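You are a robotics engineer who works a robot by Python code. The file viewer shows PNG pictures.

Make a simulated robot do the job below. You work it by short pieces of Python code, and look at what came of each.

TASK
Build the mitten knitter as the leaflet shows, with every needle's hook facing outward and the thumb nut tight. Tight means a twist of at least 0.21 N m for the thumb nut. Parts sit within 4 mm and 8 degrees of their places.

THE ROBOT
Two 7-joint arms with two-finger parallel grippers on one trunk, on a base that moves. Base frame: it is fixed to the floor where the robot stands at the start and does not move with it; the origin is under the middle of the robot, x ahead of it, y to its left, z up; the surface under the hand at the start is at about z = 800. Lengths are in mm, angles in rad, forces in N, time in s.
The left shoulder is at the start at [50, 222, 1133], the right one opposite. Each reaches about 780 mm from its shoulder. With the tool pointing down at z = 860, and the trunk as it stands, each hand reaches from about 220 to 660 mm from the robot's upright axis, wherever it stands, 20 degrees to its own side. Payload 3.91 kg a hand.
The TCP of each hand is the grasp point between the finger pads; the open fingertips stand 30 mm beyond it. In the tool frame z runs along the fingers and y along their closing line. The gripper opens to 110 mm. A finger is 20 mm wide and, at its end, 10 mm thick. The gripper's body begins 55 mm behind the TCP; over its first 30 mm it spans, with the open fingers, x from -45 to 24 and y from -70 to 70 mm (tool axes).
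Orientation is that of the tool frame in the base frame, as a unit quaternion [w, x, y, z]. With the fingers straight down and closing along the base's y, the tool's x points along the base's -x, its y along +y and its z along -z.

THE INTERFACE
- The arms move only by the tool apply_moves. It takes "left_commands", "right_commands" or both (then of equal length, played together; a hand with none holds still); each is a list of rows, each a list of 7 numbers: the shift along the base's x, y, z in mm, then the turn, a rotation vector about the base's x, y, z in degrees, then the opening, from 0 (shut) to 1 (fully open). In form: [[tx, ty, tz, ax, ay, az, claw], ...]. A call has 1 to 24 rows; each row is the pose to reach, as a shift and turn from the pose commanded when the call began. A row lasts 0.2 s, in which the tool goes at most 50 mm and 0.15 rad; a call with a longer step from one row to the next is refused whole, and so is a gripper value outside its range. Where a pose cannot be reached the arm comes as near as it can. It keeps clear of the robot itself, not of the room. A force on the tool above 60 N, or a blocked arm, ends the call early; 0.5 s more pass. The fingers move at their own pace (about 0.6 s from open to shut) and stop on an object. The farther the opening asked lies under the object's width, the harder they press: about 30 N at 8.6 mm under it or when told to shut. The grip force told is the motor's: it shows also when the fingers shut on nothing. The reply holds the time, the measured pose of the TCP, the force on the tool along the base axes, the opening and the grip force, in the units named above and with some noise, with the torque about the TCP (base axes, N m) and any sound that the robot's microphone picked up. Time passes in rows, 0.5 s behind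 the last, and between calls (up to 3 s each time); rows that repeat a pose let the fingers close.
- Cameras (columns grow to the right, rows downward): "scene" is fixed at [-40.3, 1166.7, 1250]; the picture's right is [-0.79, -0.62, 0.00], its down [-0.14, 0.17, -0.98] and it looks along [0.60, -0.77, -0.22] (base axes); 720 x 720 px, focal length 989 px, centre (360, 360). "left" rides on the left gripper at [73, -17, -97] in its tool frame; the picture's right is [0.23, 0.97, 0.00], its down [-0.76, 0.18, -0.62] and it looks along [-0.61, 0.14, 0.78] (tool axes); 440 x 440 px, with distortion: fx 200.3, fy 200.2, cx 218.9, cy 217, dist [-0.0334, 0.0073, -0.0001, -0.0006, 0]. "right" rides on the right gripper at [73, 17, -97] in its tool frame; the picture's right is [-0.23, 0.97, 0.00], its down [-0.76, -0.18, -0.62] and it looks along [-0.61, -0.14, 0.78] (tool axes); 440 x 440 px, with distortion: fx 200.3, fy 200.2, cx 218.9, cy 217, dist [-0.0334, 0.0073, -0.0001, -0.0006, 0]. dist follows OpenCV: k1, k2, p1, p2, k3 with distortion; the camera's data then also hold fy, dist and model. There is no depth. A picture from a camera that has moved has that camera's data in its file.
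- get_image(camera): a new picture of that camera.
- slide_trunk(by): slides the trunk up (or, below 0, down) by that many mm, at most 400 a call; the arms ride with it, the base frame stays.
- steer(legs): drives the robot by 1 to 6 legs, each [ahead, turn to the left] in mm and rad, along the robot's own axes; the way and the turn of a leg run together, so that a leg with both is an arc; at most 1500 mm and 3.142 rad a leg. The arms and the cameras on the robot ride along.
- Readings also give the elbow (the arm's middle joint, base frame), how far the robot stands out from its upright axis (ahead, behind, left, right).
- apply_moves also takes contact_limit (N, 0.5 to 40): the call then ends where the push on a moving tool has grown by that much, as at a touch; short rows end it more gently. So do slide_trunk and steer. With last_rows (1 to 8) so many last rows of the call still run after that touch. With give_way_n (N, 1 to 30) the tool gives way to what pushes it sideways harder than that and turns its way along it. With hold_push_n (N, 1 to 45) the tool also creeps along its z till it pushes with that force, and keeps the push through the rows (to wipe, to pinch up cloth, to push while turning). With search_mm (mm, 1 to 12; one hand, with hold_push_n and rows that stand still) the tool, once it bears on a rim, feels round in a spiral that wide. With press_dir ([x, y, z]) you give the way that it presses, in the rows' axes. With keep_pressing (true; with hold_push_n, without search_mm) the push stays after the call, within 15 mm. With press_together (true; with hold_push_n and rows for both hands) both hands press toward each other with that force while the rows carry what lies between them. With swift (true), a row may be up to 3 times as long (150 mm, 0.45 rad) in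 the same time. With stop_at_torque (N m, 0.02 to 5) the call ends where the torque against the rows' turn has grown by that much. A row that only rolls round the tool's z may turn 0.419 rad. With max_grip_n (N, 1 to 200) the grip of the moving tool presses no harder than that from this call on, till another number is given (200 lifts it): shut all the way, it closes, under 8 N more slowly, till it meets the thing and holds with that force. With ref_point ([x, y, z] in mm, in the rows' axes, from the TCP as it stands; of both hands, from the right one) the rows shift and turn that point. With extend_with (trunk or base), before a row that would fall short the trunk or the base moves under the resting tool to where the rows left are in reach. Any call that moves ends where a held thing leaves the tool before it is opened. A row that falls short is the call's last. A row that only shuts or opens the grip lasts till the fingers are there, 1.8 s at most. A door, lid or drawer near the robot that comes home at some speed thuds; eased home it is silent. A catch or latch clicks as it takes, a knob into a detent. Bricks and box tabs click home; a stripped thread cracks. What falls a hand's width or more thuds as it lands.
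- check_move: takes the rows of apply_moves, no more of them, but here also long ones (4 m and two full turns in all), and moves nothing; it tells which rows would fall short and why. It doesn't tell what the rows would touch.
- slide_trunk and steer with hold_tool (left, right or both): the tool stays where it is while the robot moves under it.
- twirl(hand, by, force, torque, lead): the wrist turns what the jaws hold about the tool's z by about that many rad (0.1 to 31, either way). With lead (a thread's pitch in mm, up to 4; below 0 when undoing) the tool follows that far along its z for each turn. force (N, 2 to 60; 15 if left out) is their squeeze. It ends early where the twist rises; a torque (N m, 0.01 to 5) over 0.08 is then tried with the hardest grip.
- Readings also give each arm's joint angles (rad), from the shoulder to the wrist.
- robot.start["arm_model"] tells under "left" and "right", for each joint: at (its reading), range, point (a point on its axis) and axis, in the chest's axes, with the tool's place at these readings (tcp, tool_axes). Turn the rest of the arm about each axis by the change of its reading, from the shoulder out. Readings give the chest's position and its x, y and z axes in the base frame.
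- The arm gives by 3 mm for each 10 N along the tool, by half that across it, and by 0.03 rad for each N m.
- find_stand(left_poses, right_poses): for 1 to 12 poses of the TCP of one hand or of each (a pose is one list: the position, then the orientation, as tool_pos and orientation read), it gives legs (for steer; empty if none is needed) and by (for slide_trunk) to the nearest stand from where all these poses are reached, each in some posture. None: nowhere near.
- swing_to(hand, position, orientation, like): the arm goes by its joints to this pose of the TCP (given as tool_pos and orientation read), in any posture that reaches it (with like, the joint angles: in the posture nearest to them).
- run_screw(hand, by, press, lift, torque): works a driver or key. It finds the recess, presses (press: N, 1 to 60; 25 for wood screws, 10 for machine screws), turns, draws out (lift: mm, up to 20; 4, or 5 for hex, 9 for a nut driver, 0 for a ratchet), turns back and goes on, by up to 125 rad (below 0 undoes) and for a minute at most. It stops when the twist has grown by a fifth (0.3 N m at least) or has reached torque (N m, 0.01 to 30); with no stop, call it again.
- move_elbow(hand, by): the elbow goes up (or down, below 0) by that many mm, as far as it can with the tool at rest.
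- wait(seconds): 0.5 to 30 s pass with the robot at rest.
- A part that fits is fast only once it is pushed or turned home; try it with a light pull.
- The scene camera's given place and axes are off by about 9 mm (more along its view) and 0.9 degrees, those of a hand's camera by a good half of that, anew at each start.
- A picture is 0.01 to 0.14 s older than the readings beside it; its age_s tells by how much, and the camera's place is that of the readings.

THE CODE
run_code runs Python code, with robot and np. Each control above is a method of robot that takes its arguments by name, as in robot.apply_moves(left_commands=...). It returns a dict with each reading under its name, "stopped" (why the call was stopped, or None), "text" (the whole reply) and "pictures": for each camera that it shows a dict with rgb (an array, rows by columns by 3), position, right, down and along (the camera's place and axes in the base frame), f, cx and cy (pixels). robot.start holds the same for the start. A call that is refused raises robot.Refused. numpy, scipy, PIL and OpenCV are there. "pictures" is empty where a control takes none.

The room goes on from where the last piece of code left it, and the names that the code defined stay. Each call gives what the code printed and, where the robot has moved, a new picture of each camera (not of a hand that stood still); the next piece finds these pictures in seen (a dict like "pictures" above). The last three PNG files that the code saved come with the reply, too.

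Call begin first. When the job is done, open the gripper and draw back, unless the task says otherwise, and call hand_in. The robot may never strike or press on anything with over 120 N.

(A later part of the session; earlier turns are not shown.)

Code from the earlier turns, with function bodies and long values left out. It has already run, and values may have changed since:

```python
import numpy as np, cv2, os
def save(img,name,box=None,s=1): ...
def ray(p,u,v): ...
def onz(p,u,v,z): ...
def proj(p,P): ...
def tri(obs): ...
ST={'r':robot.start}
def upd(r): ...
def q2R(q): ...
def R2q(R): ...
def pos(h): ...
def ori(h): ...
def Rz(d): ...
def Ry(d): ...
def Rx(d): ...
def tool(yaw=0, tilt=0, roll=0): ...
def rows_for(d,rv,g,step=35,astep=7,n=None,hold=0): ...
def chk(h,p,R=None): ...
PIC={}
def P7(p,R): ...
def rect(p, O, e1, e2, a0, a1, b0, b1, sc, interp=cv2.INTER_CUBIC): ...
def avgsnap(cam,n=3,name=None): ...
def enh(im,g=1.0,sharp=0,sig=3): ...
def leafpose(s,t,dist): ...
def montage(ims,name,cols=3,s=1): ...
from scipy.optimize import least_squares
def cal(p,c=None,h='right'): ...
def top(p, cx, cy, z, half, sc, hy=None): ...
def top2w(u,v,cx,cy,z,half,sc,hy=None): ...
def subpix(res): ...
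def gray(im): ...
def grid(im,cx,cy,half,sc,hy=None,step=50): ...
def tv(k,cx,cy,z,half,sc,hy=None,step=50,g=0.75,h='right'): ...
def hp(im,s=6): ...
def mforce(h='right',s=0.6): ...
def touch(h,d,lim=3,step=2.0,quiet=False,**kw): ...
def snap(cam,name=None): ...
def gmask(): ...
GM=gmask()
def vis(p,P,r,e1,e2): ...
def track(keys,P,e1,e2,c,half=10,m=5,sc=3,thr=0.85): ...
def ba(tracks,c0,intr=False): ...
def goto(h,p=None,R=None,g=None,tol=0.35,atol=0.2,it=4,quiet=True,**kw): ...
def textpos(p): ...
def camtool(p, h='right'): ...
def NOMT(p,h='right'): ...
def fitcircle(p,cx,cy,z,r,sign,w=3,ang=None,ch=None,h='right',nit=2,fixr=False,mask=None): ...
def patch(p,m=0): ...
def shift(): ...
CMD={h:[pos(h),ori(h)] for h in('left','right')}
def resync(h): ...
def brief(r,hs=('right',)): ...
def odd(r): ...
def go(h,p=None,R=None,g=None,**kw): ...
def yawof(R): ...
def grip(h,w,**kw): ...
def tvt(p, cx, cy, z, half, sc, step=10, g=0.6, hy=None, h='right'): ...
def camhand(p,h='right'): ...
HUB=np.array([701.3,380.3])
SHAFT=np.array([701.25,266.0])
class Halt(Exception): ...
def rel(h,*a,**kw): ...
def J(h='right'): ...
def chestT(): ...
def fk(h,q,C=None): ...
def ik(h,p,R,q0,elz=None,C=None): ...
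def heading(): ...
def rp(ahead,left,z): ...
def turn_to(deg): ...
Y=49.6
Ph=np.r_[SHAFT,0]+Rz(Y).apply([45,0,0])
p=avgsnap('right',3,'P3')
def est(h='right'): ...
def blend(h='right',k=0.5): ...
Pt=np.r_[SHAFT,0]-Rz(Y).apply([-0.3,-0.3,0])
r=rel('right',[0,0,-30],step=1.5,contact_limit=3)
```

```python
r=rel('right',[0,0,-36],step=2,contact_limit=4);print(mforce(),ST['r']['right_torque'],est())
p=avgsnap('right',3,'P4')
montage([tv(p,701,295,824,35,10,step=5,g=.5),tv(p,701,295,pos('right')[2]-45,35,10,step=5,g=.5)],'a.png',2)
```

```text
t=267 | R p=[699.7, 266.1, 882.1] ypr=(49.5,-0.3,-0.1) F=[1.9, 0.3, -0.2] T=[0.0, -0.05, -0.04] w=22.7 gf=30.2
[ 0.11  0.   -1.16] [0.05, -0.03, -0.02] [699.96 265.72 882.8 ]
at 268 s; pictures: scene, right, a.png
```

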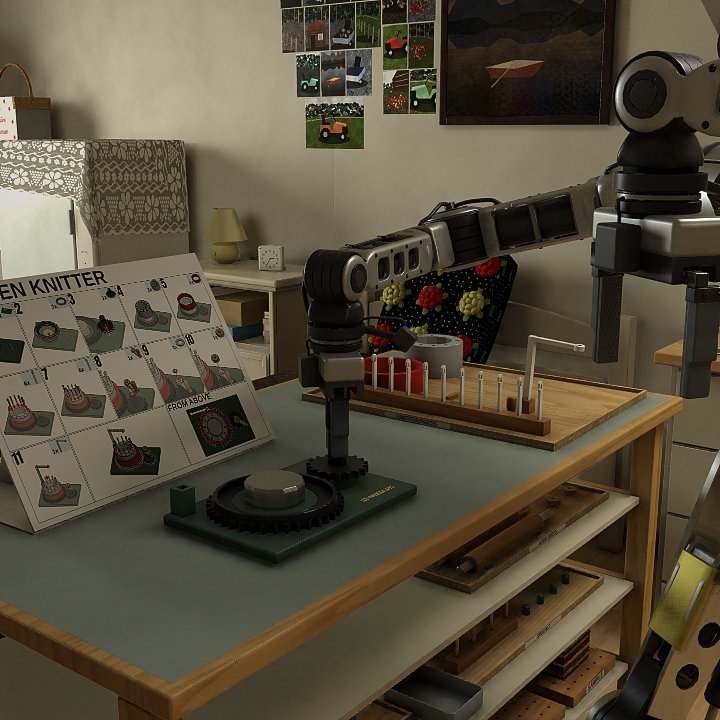

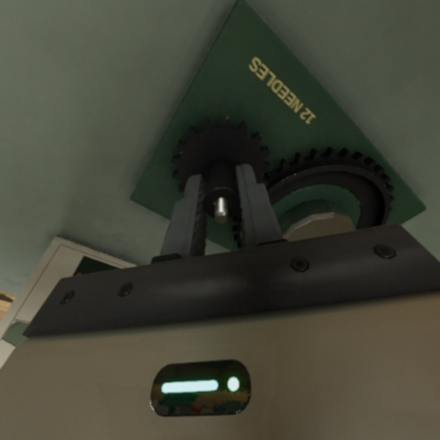

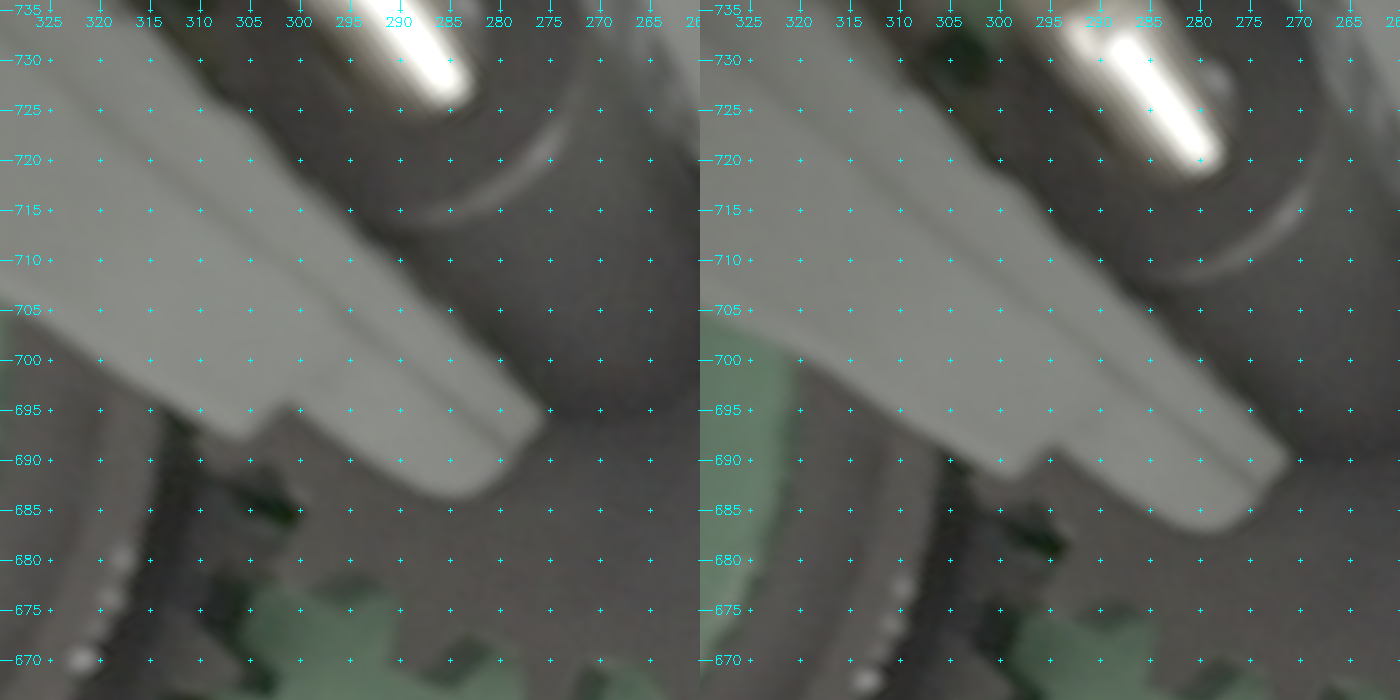

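```python
r=rel('right',[0,0,-18],step=1,contact_limit=4);print(mforce(),ST['r']['right_torque'],est())
```

```text
t=272 | R p=[700.3, 265.8, 869.4] ypr=(49.5,-0.3,-0.0) F=[0.0, 0.3, 0.9] T=[0.08, -0.02, 0.0] w=22.7 gf=30.1 || stopped in row 16 (right hand): the force on the tool changed by as much as was asked; the commanded pose now lies on the row's line, as far along as the tool got
[0.66 0.1  0.16] [0.04, 0.0, 0.02] [700.94 265.67 869.66]
at 272 s; pictures: scene, right
```

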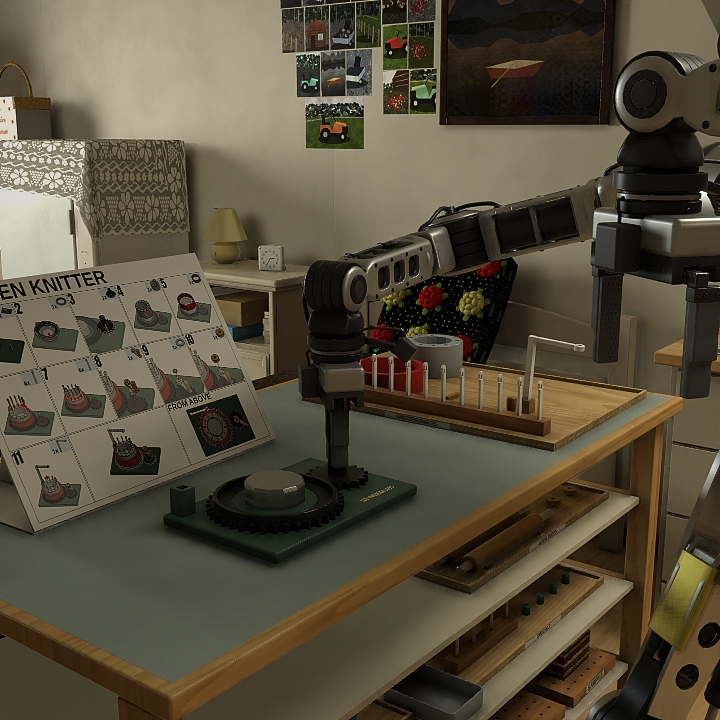

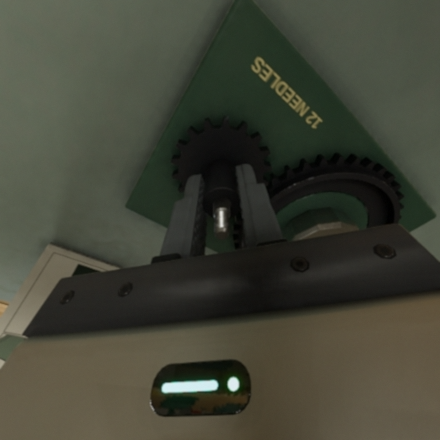

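```python
grip('right',40,quiet=True)
rel('right',[0,0,65],step=10,quiet=True)
go('right',[715,300,935],tool(10,0),g=1,hold=2,quiet=True)
p=avgsnap('right',3,'P5')
save(tv(p,701,320,824,80,5,hy=130,step=10,g=.5),'a.png')
go('right',[700,300,1000],tool(40,0),quiet=True)
go('right',rp(470,-180,1000),tool(40,0),quiet=True)
turn_to(35)
r=upd(robot.slide_trunk(by=-50));resync('left');resync('right');brief(r);J()
```

```text
heading 35.7 [216.2, 0.7, 1165.1] R [702.4, 127.0, 1001.6]
t=282 | R p=[702.8, 127.3, 951.0] ypr=(18.6,-0.1,0.1) F=[0.1, 0.0, -0.3] T=[-0.01, -0.02, -0.01] w=109.6 gf=0.1
q [1.386, 0.693, -1.237, 1.679, 1.45, -1.796, 1.243] elbow [685.2, -155.3, 1081.8] chest [216.7, 0.4, 1117.1]
at 282 s; pictures: scene, right, left, a.png
```

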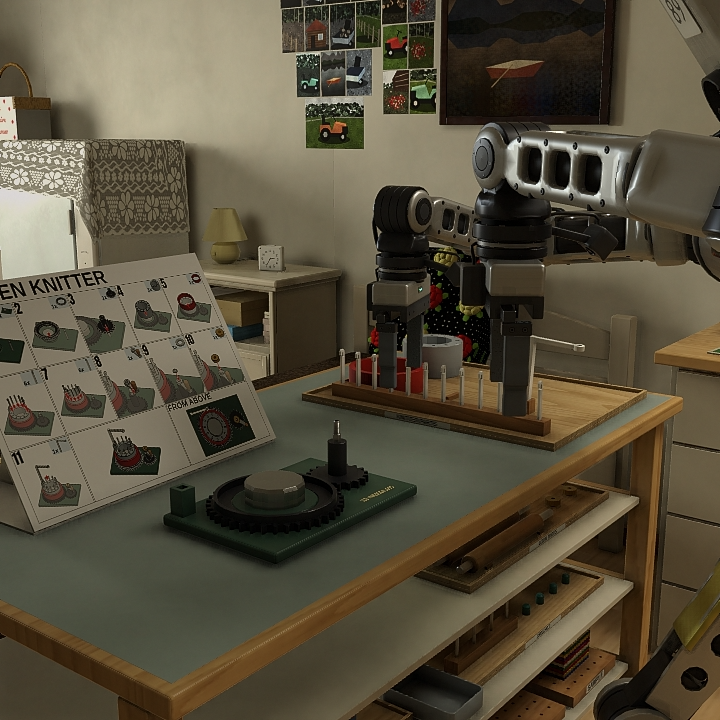

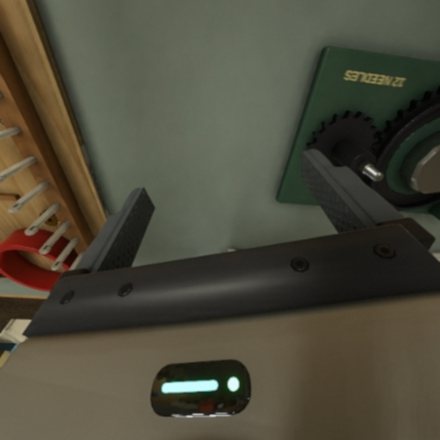

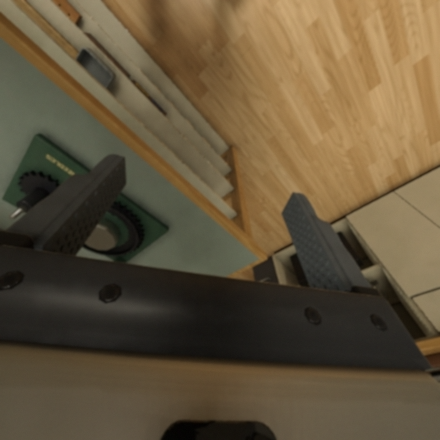

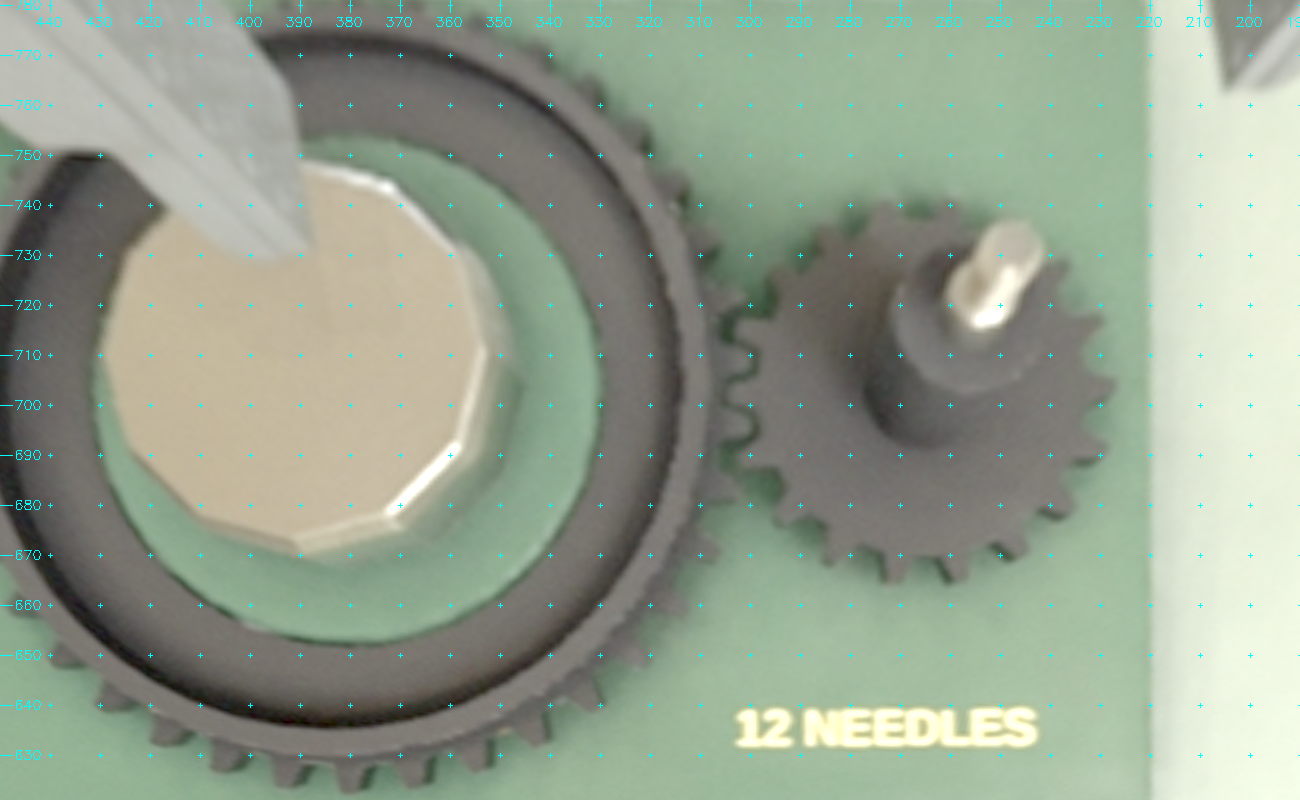

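```python
rel('left',[0,0,60],quiet=True)
go('right',[720,120,985],tool(10,0),quiet=True)
go('right',[880,-100,980],tool(0,0),quiet=True);J()
print(chk('right',[940,-308,940],tool(0,0)))
go('right',[935,-305,960],tool(0,0),hold=2);J()
p=avgsnap('right',3,'Y0')
save(tv(p,940,-308,868,65,8,step=10,g=.7),'a.png')
save(tv('T4',940,-308,868,65,8,step=10,g=.7),'b.png')
```

```text
q [1.48, 1.11, -1.241, 1.239, 1.45, -1.796, 0.724] elbow [657.4, -273.0, 1109.3] chest [216.2, -0.1, 1116.1]
every row is in reach
t=288 | R p=[935.0, -306.4, 960.8] ypr=(0.1,-0.1,0.0) F=[0.8, -1.12, -0.2] T=[-0.03, -0.04, -0.05] w=109.6 gf=0.0
q [1.513, 1.192, -1.251, 0.616, 1.34, -1.709, 0.026] elbow [646.2, -298.2, 1117.2] chest [217.0, 0.1, 1116.5]
at 288 s; pictures: scene, right, left, a.png, b.png
```

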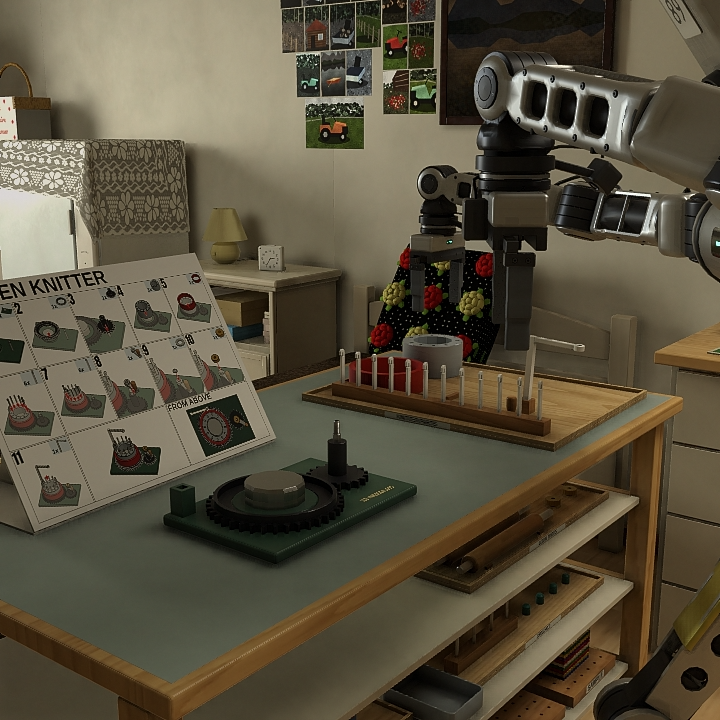

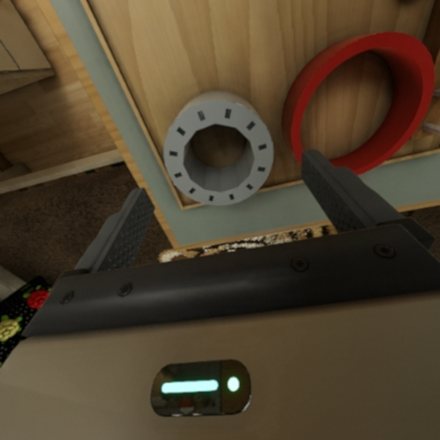

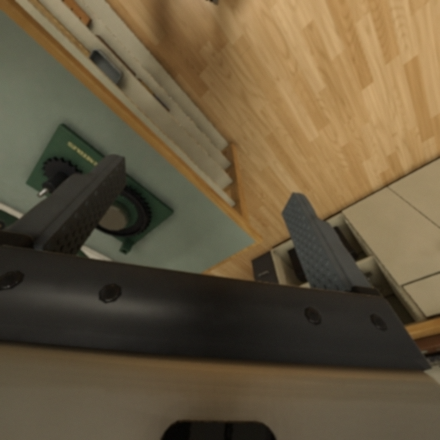

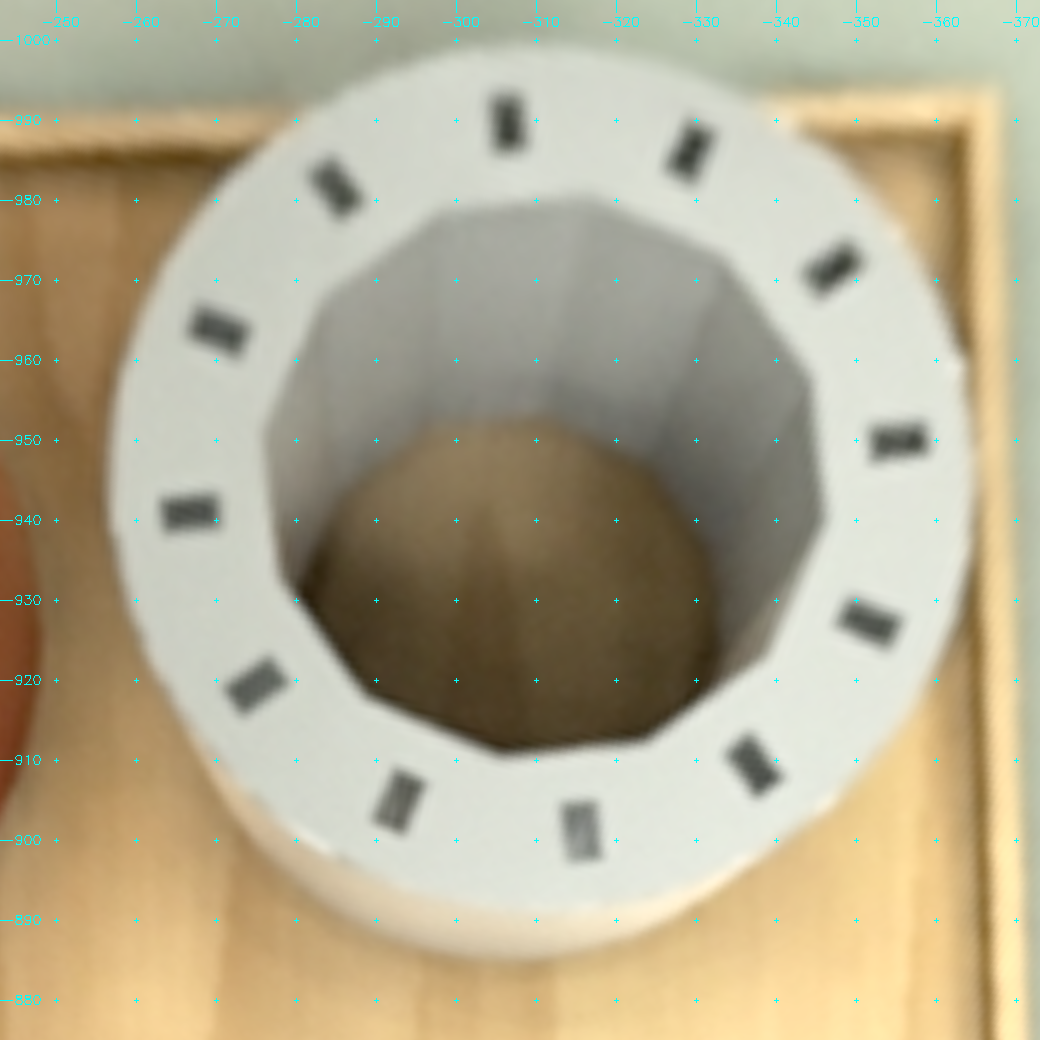

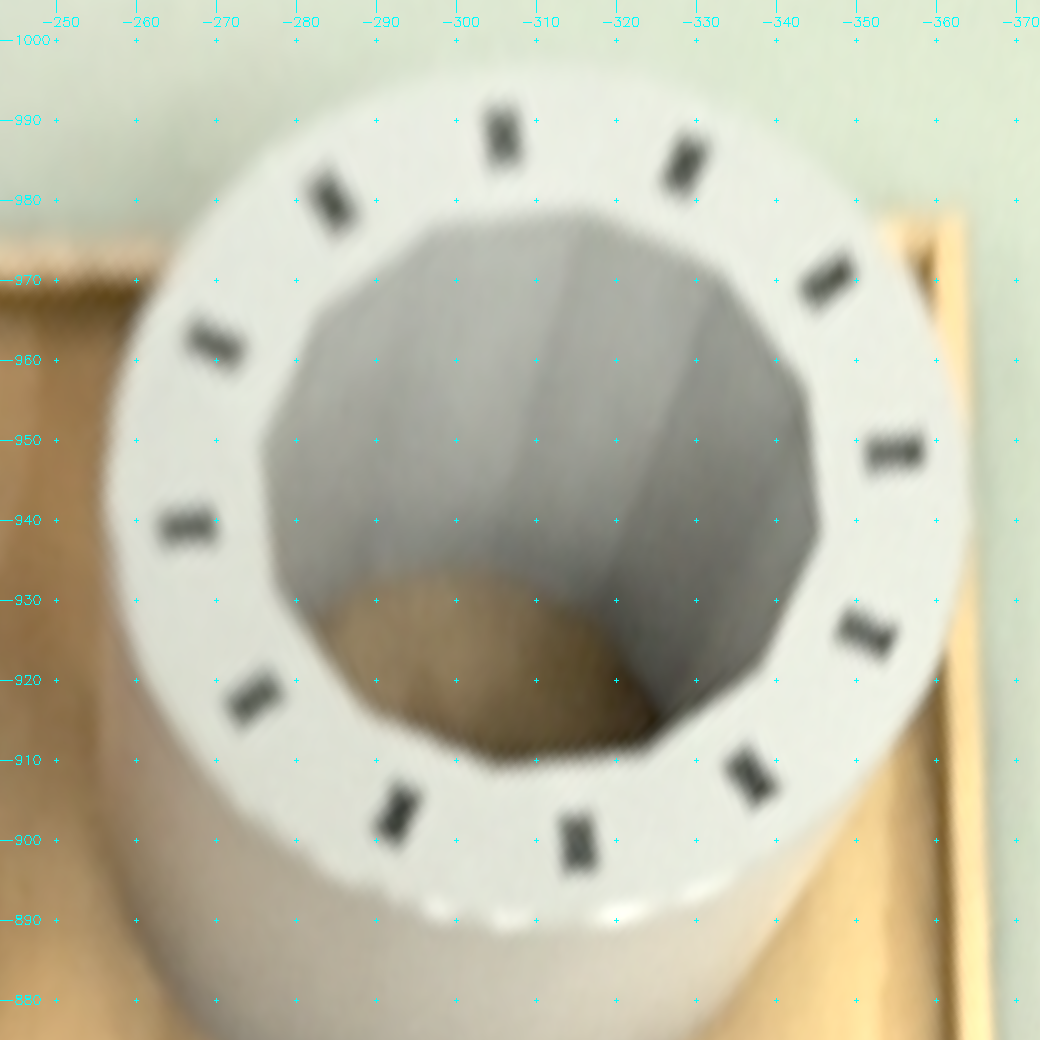

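```python
from scipy.ndimage import map_coordinates
def slotpts(q,img,cx,cy,z,ph,r=44.6,win=6.5,ks=range(12)):
    out={};a=np.arange(-win-1.5,win+1.51,.25);b=np.arange(-win+1,win-.99,.25);A,B=np.meshgrid(a,b)
    for k in ks:
        t=np.radians(ph+30*k);er=np.array([np.cos(t),np.sin(t),0]);et=np.array([-np.sin(t),np.cos(t),0])
        C=np.array([cx,cy,z])+r*er;P=C+A[...,None]*er+B[...,None]*et
        uv=proj(q,P.reshape(-1,3))
        if uv.min()<1 or uv.max()>438: continue
        g=map_coordinates(img,[uv[:,1],uv[:,0]],order=3).reshape(A.shape)
        bg=np.percentile(g,70);lo=g.min()
        if lo>0.85*bg: continue
        w=np.clip((bg-g)/(bg-lo)-0.25,0,0.45)
        edge=np.r_[w[0],w[-1],w[:,0],w[:,-1]]
        area=(w>0.2).sum()*.0625
        if edge.max()>0.15 or not 14<area<48: continue
        W=(P*w[...,None]).sum((0,1))/w.sum();out[k]=proj(q,W)[0]
    return out
def fitcyl(q,cx,cy,z,ph,r=44.6,freez=False,ks=range(12),verbose=False):
    img=np.asarray(q['rgb'],np.float32).mean(2)
    x=np.array([cx,cy,z,ph],float)
    for it in range(3):
        o=slotpts(q,img,*x,r=r,ks=ks)
        if len(o)<(3 if freez else 2): return None
        kk=np.array(list(o));uv=np.array([o[k] for k in kk])
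        def f(y):
            t=np.radians(y[3]+30*kk);return np.r_[(proj(q,np.stack([y[0]+r*np.cos(t),y[1]+r*np.sin(t),0*t+y[2]],1))-uv).ravel(),(y[2]-z)*(0.05 if freez else 30)]
        s=least_squares(f,x,loss='soft_l1',f_scale=.3);x=s.x
    if verbose: print(kk,s.fun[:-1].reshape(-1,2).T)
    return np.r_[x,np.sqrt(np.mean(s.fun[:-1]**2)),len(kk)]
for k in('Y0','T4','T2','G5'):
    print(k,fitcyl(cal(PIC[k]),945,-311,868,5.8),fitcyl(cal(PIC[k]),945,-311,868,5.8,freez=True))
go('right',[901.5,-315.5,950],tool(95.8,0),g=40/110);J()
go('right',[901.5,-315.5,910],hold=2)
p=avgsnap('right',3,'Y1');print(fitcyl(cal(p),945,-311,868,5.8,freez=True,verbose=True),est(),CMD['right'][0])
print(fitcyl(camhand(p),0,-44,-42,0,freez=True))
```

```text
Y0 [ 945.44 -311.04  868.      5.85    0.1    12.  ] [ 945.58 -311.08  867.6     5.85    0.07   12.  ]
T4 [ 943.8  -310.57  868.      6.09    0.11   12.  ] [ 944.43 -310.81  867.15    6.09    0.05   12.  ]
T2 [ 944.48 -309.94  868.      6.      0.07    8.  ] [ 945.14 -310.29  867.19    5.99    0.05    8.  ]
G5 [ 944.39 -310.83  868.      6.09    0.09   12.  ] [ 944.42 -310.84  867.94    6.09    0.09   12.  ]
t=292 | R p=[900.9, -315.4, 951.9] ypr=(95.9,-0.1,-0.2) F=[-0.2, 0.3, -0.2] T=[0.0, -0.03, -0.02] w=40.6 gf=0.1
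q [1.363, 1.388, -1.192, 0.949, 1.436, -1.686, -1.506] elbow [613.3, -344.8, 1110.3] chest [217.0, 0.1, 1116.5]
t=293 | R p=[900.4, -317.3, 909.0] ypr=(95.8,-0.0,-0.3) F=[0.2, 0.22, -0.31] T=[0.03, 0.03, 0.01] w=40.6 gf=0.0
[ 0  1  4  5  6  7  8  9 10 11] [[-0.07  0.04  0.01  0.11 -0.29 -0.09  0.03  0.08  0.05  0.05]
 [ 0.02  0.06  0.09  0.11 -0.03 -0.06 -0.04 -0.04 -0.07  0.04]]
[ 946.15 -312.47  866.02    5.96    0.09   10.  ] [ 901.01 -317.35  908.78] [ 901.5 -315.5  910. ]
[  0.57 -44.61 -42.81   0.09   0.1   10.  ]
at 293 s; pictures: scene, right
```

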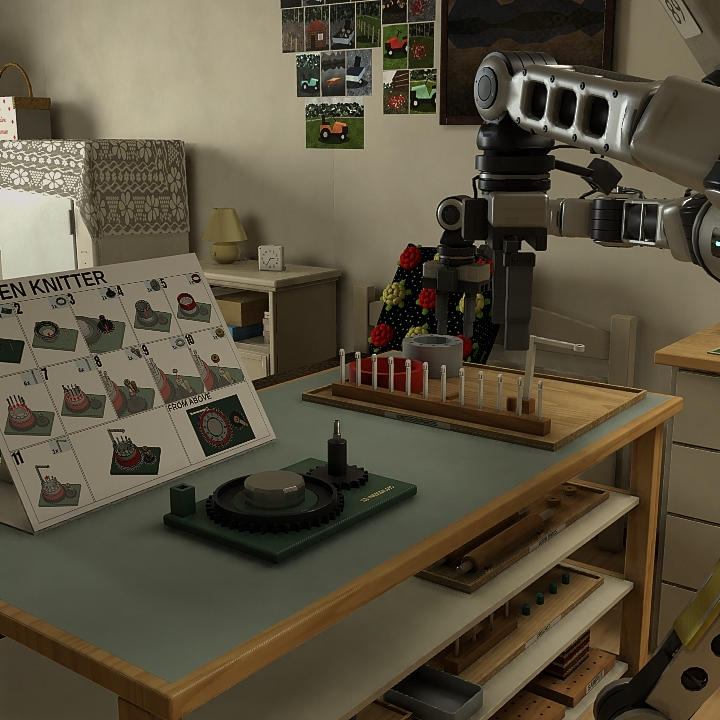

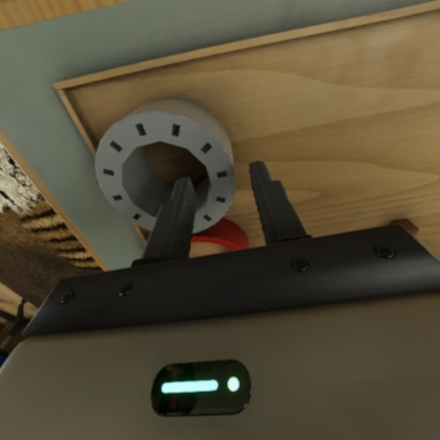

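```python
RS=45.0
r=rel('right',Rz(95.8).apply([0.5,-0.1,0])+[0,0,-41],step=4,contact_limit=4)
if not r['stopped']:
    grip('right',0)
    rel('right',[0,0,15],step=4,hold=3)
    p=avgsnap('right',2,'Y2');print(fitcyl(camhand(p),0,-45,-3,0,r=RS,freez=True,verbose=True))
```

```text
t=295 | R p=[899.6, -316.5, 868.3] ypr=(95.8,-0.0,-0.3) F=[-0.8, 0.5, -0.2] T=[0.0, 0.01, 0.02] w=40.6 gf=0.1
t=296 | R p=[899.6, -316.5, 868.8] ypr=(95.8,-0.1,-0.2) F=[-0.1, 0.03, 0.11] T=[-0.02, 0.02, -0.03] w=19.1 gf=30.0
t=298 | R p=[899.3, -315.6, 883.1] ypr=(95.8,-0.2,0.2) F=[-0.04, -0.11, -2.73] T=[0.03, 0.11, 0.03] w=19.1 gf=30.3
[ 4  5  6  7  8  9 10] [[-0.16  0.07  0.1   0.07 -0.04 -0.11  0.02]
 [-0.08 -0.03 -0.01  0.01 -0.    0.09  0.06]]
[  0.54 -45.09  -4.47   0.47   0.08   7.  ]
at 298 s; pictures: scene, right
```

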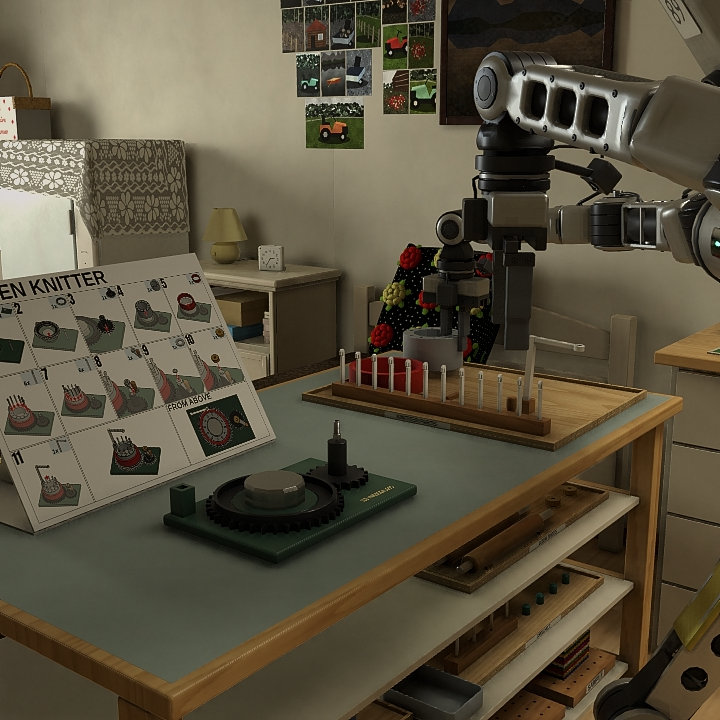

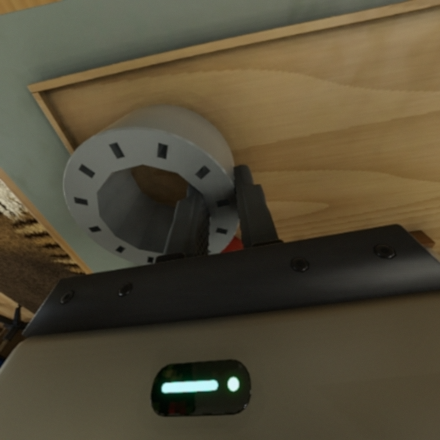

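```python
go('right',[895,-310,985],step=15,quiet=True)
go('right',[860,-100,990],step=20,quiet=True)
go('right',rp(470,-150,990),tool(85,0),step=20,quiet=True);J()
turn_to(56)
Y=104.8;off=np.array([0.5,-45.1,0]);Pt=np.r_[HUB,0]-Rz(Y).apply(off)
go('right',[Pt[0],Pt[1],975],tool(Y,0),step=15,hold=1);print(blend(k=.8))
go('right',[Pt[0],Pt[1],920],step=10,hold=2);print(blend(k=.5));J()
p=avgsnap('right',3,'Y3');print(fitcyl(camhand(p),0,-45,-4,0,r=RS,freez=True))
save(tvt(p,0,-45,847.5-pos('right')[2],60,8),'a.png')
sc=snap('scene');save(enh(sc['rgb'],.6),'b.png',(160,400,400,560),5)
```

```text
q [1.534, 0.611, -1.318, 1.625, 1.553, -1.806, 0.141] elbow [681.9, -129.6, 1113.5] chest [217.2, 0.4, 1116.9]
heading 56.1 [217.5, 0.1, 1116.9] R [604.1, 306.5, 989.9]
t=309 | R p=[656.5, 369.8, 974.3] ypr=(104.8,-0.0,0.4) F=[-0.1, -0.4, -3.1] T=[-0.05, 0.08, 0.0] w=19.1 gf=29.8
[-0.55  1.13 -0.5 ]
t=311 | R p=[658.8, 368.6, 918.1] ypr=(105.0,-0.2,0.4) F=[0.03, -0.2, -2.69] T=[-0.05, 0.11, 0.02] w=19.1 gf=30.1
[ 1.37  0.02 -1.3 ]
q [1.436, 0.459, -1.361, 1.197, 1.408, -1.667, -0.133] elbow [678.8, 81.5, 1084.4] chest [217.3, 0.2, 1116.9]
[  0.5  -44.94  -4.3    0.54   0.12   7.  ]
at 311 s; pictures: scene, right, left, a.png, b.png
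```

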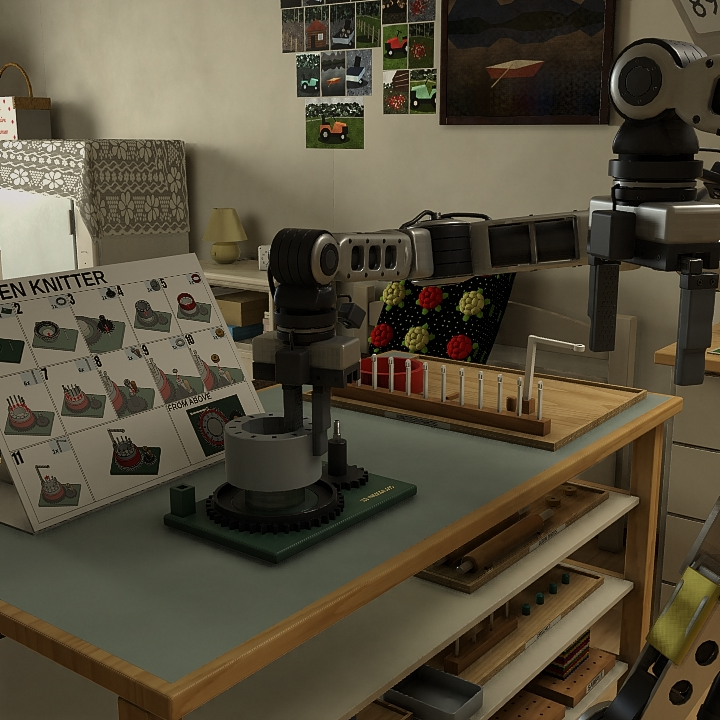

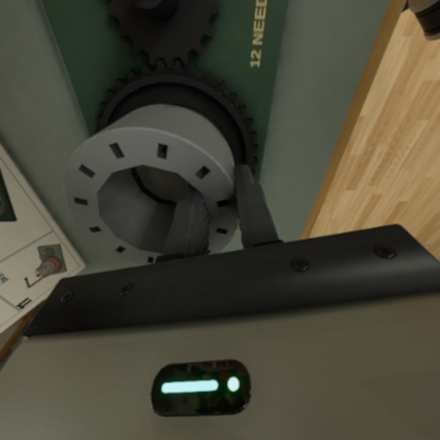

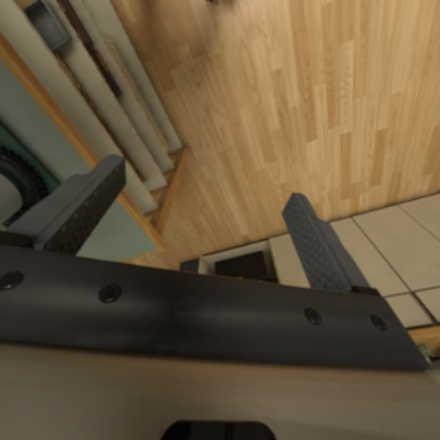

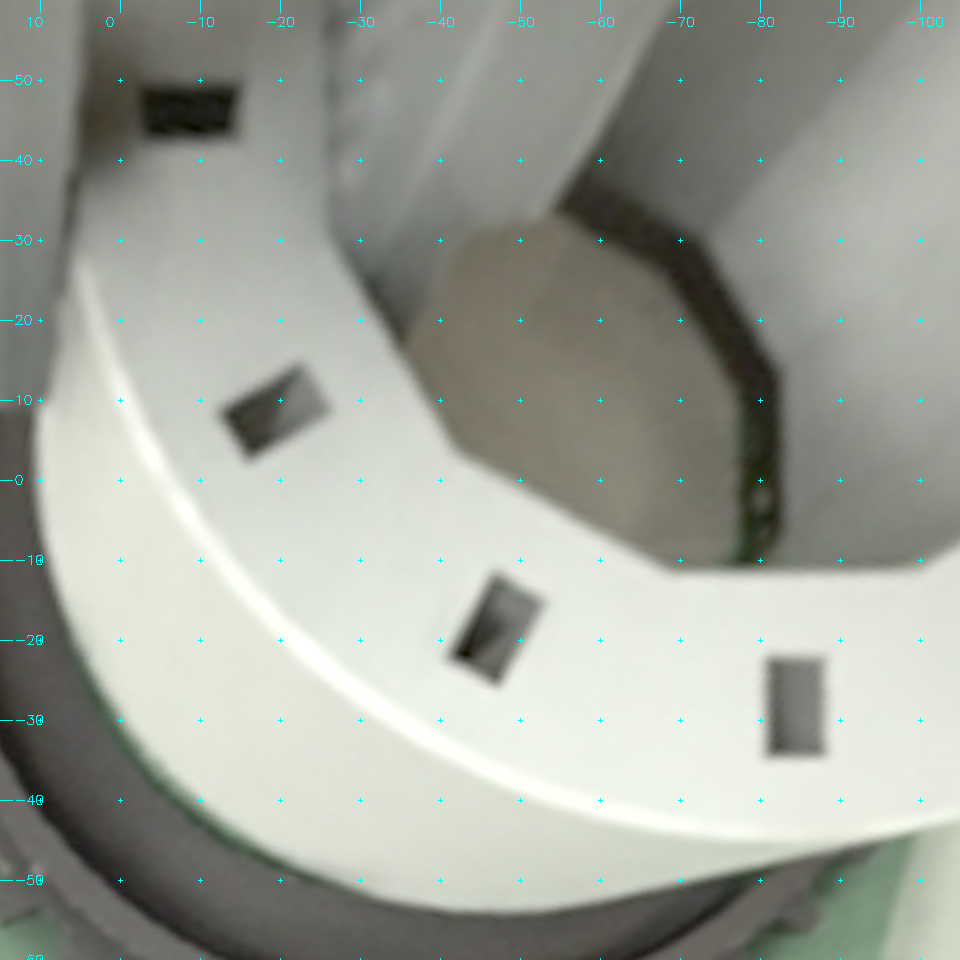

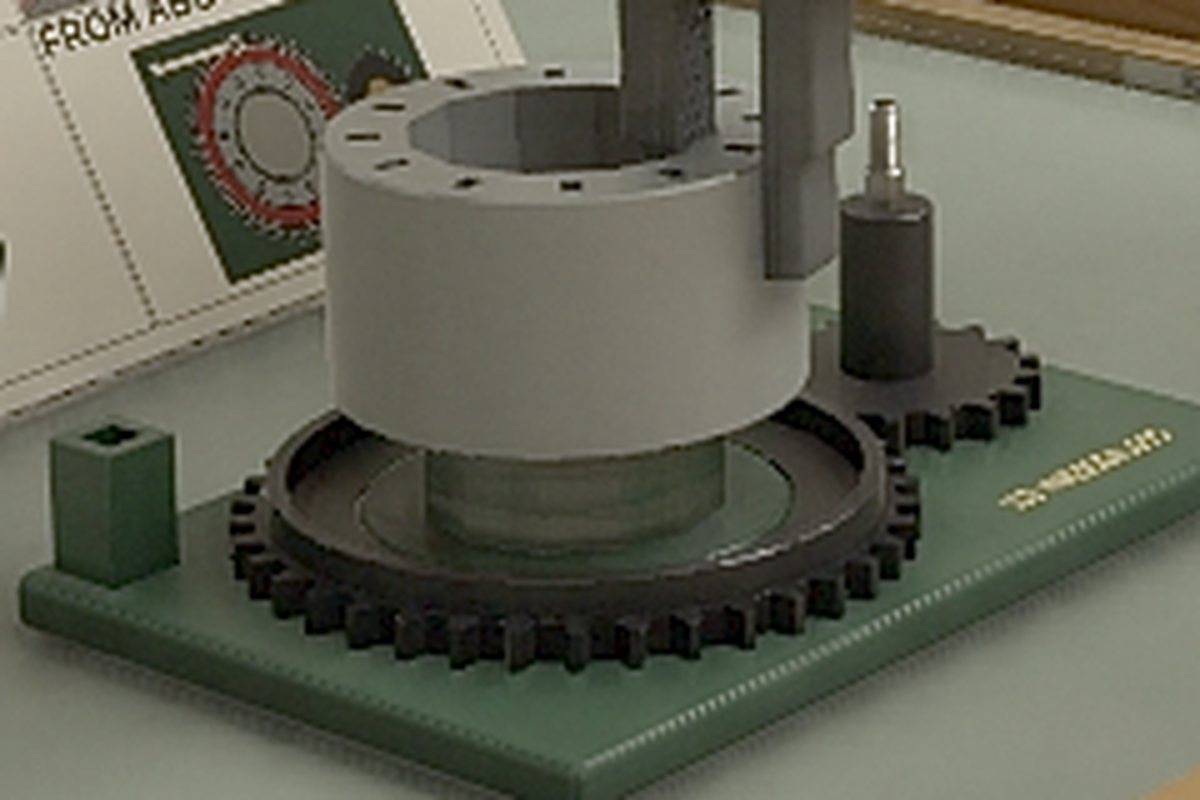

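```python
r=rel('right',[0,0,-35],step=1.5,contact_limit=5);print(mforce(),ST['r']['right_torque'],est())
```

```text
t=316 | R p=[657.5, 367.9, 889.4] ypr=(105.0,0.0,0.2) F=[0.4, 1.0, -2.4] T=[0.0, 0.04, -0.01] w=19.1 gf=30.0 || stopped in row 24 (right hand): the force on the tool changed by as much as was asked; the commanded pose now lies on the row's line, as far along as the tool got
[-1.42  1.55 -2.19] [0.01, 0.08, 0.04] [657.56 368.48 889.58]
at 317 s; pictures: scene, right
```

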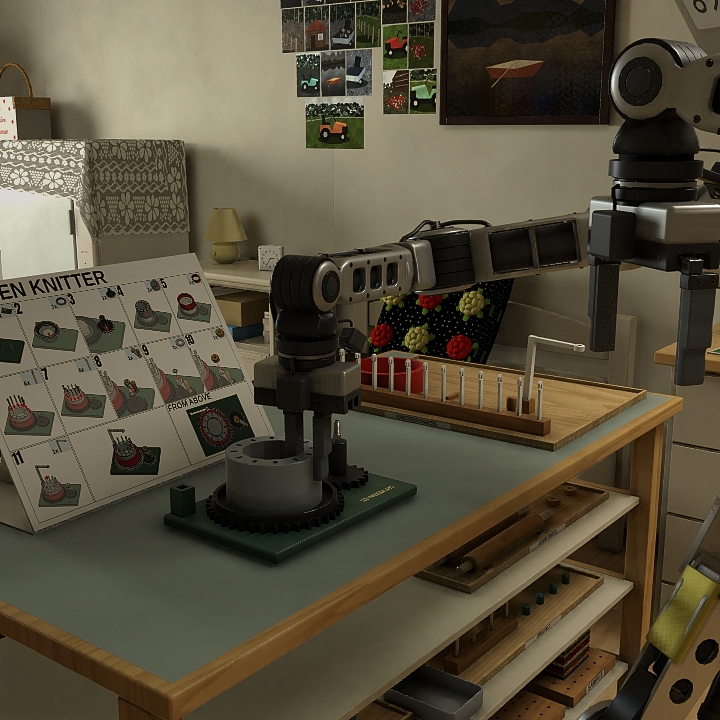

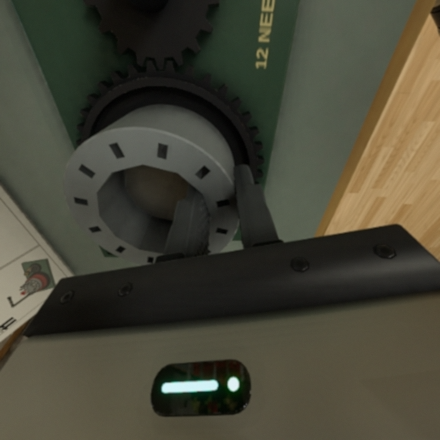

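```python
r=rel('right',[0,0,-5],step=0.7,contact_limit=7);print(mforce(),est())
grip('right',34)
rel('right',[0,0,50],step=8,quiet=True)
go('right',[701,380,950],tool(60,0),g=1,hold=2,quiet=True);print(blend())
p=avgsnap('right',3,'Y4');print(fitcyl(cal(p),701.3,380.3,885,15.3,r=RS,freez=True))
sc=snap('scene');save(enh(sc['rgb'],.6),'b.png',(160,400,400,560),5)
```

```text
t=318 | R p=[657.4, 368.0, 889.1] ypr=(105.0,-0.2,-0.1) F=[-1.1, -0.3, 0.8] T=[0.0, -0.01, 0.04] w=19.1 gf=30.0 || stopped in row 7 (right hand): the force on the tool changed by as much as was asked; the commanded pose now lies on the row's line, as far along as the tool got
[-1.01  1.09 -0.17] [657.72 368.01 889.6 ]
t=320 | R p=[658.2, 367.2, 888.3] ypr=(105.1,-0.0,-0.2) F=[-0.33, 0.33, 0.1] T=[-0.03, -0.02, 0.01] w=34.2 gf=0.1
[ 0.39 -1.82  0.25]
[702.6  379.99 885.41  15.62   0.11  12.  ]
at 324 s; pictures: scene, right, b.png
```

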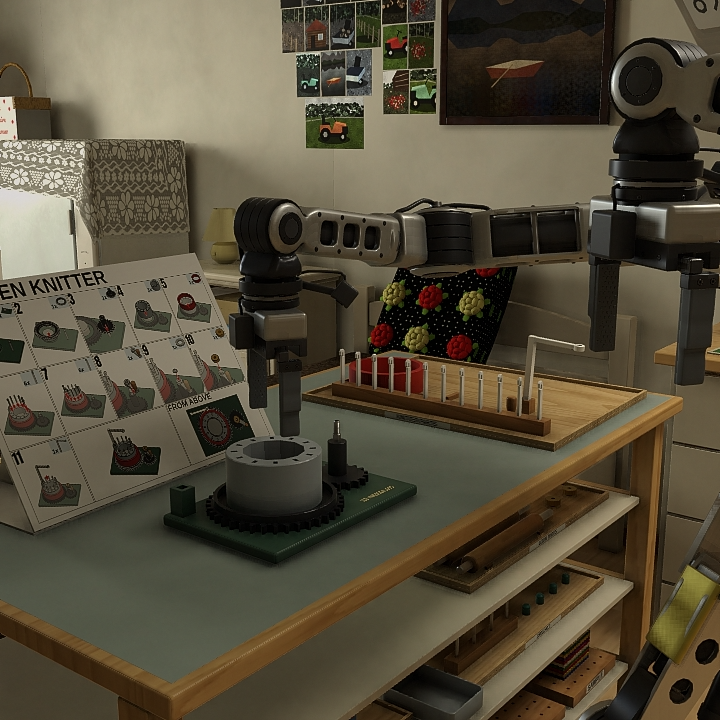

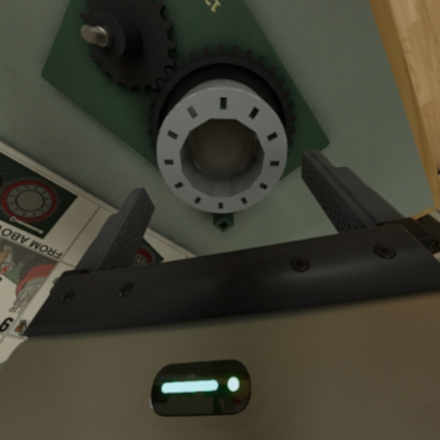

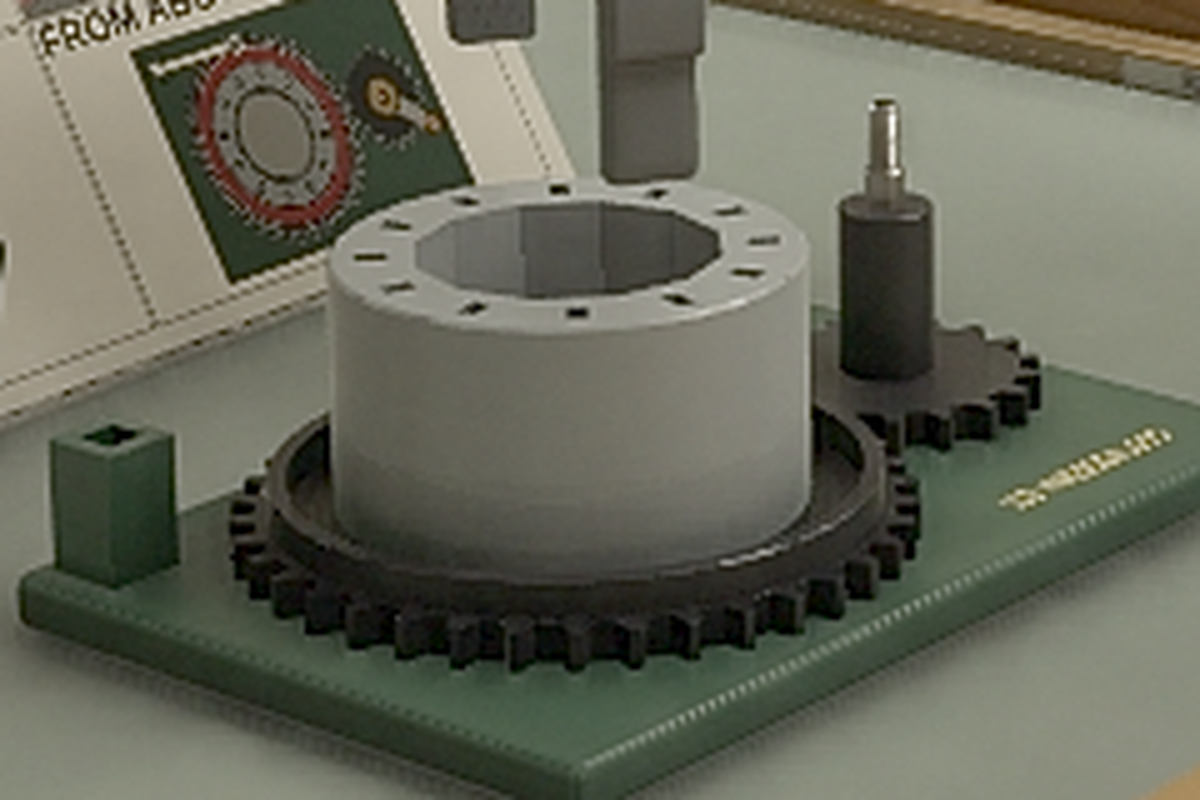

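```python
go('right',rp(470,-150,990),tool(60,0),quiet=True)
turn_to(35)
go('right',[850,-60,985],tool(20,0),quiet=True)
go('right',[940,-175,950],tool(0,0),hold=2);J();blend(k=.7)
p=avgsnap('right',3,'D0')
RED=[1,-1,0]
for k in('D0','T2','T3','T4'):
  for z in (841,845,849):
    print(k,z,fitcircle(PIC[k],945,-168,z,65,-1,w=4,ch=RED,mask=GM,ang=np.arange(-70,71,3)))
save(tv(p,945,-168,845.5,80,6,step=10,g=.7),'a.png')
```

```text
heading 34.4 [216.9, 0.3, 1124.3] R [690.2, 140.7, 989.3]
t=332 | R p=[938.1, -174.9, 948.5] ypr=(-0.1,-0.0,0.0) F=[0.69, -0.69, -0.38] T=[0.03, -0.03, -0.01] w=109.7 gf=0.1
q [1.499, 1.012, -1.325, 0.782, 1.412, -1.674, 0.358] elbow [664.9, -255.6, 1111.7] chest [217.9, 0.6, 1119.5]
D0 841 [ 946.33 -168.97   67.35    0.14   47.  ]
D0 845 [ 944.89 -168.82   66.03    0.1    47.  ]
D0 849 [ 943.45 -168.67   64.7     0.11   47.  ]
T2 841 [ 946.77 -167.55   67.57    0.15   47.  ]
T2 845 [ 943.75 -167.84   66.6     0.11   47.  ]
T2 849 [ 940.81 -168.15   65.55    0.15   47.  ]
T3 841 [ 945.52 -168.61   67.18    0.15   40.  ]
T3 845 [ 943.16 -168.69   66.08    0.15   40.  ]
T3 849 [ 940.79 -168.81   65.      0.14   39.  ]
T4 841 [ 945.3  -166.6    67.27    0.23   20.  ]
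T4 845 [ 943.77 -166.6    64.49    0.22   20.  ]
T4 849 [ 936.96 -171.06   68.35    0.19   20.  ]
at 332 s; pictures: scene, right, left, a.png
```

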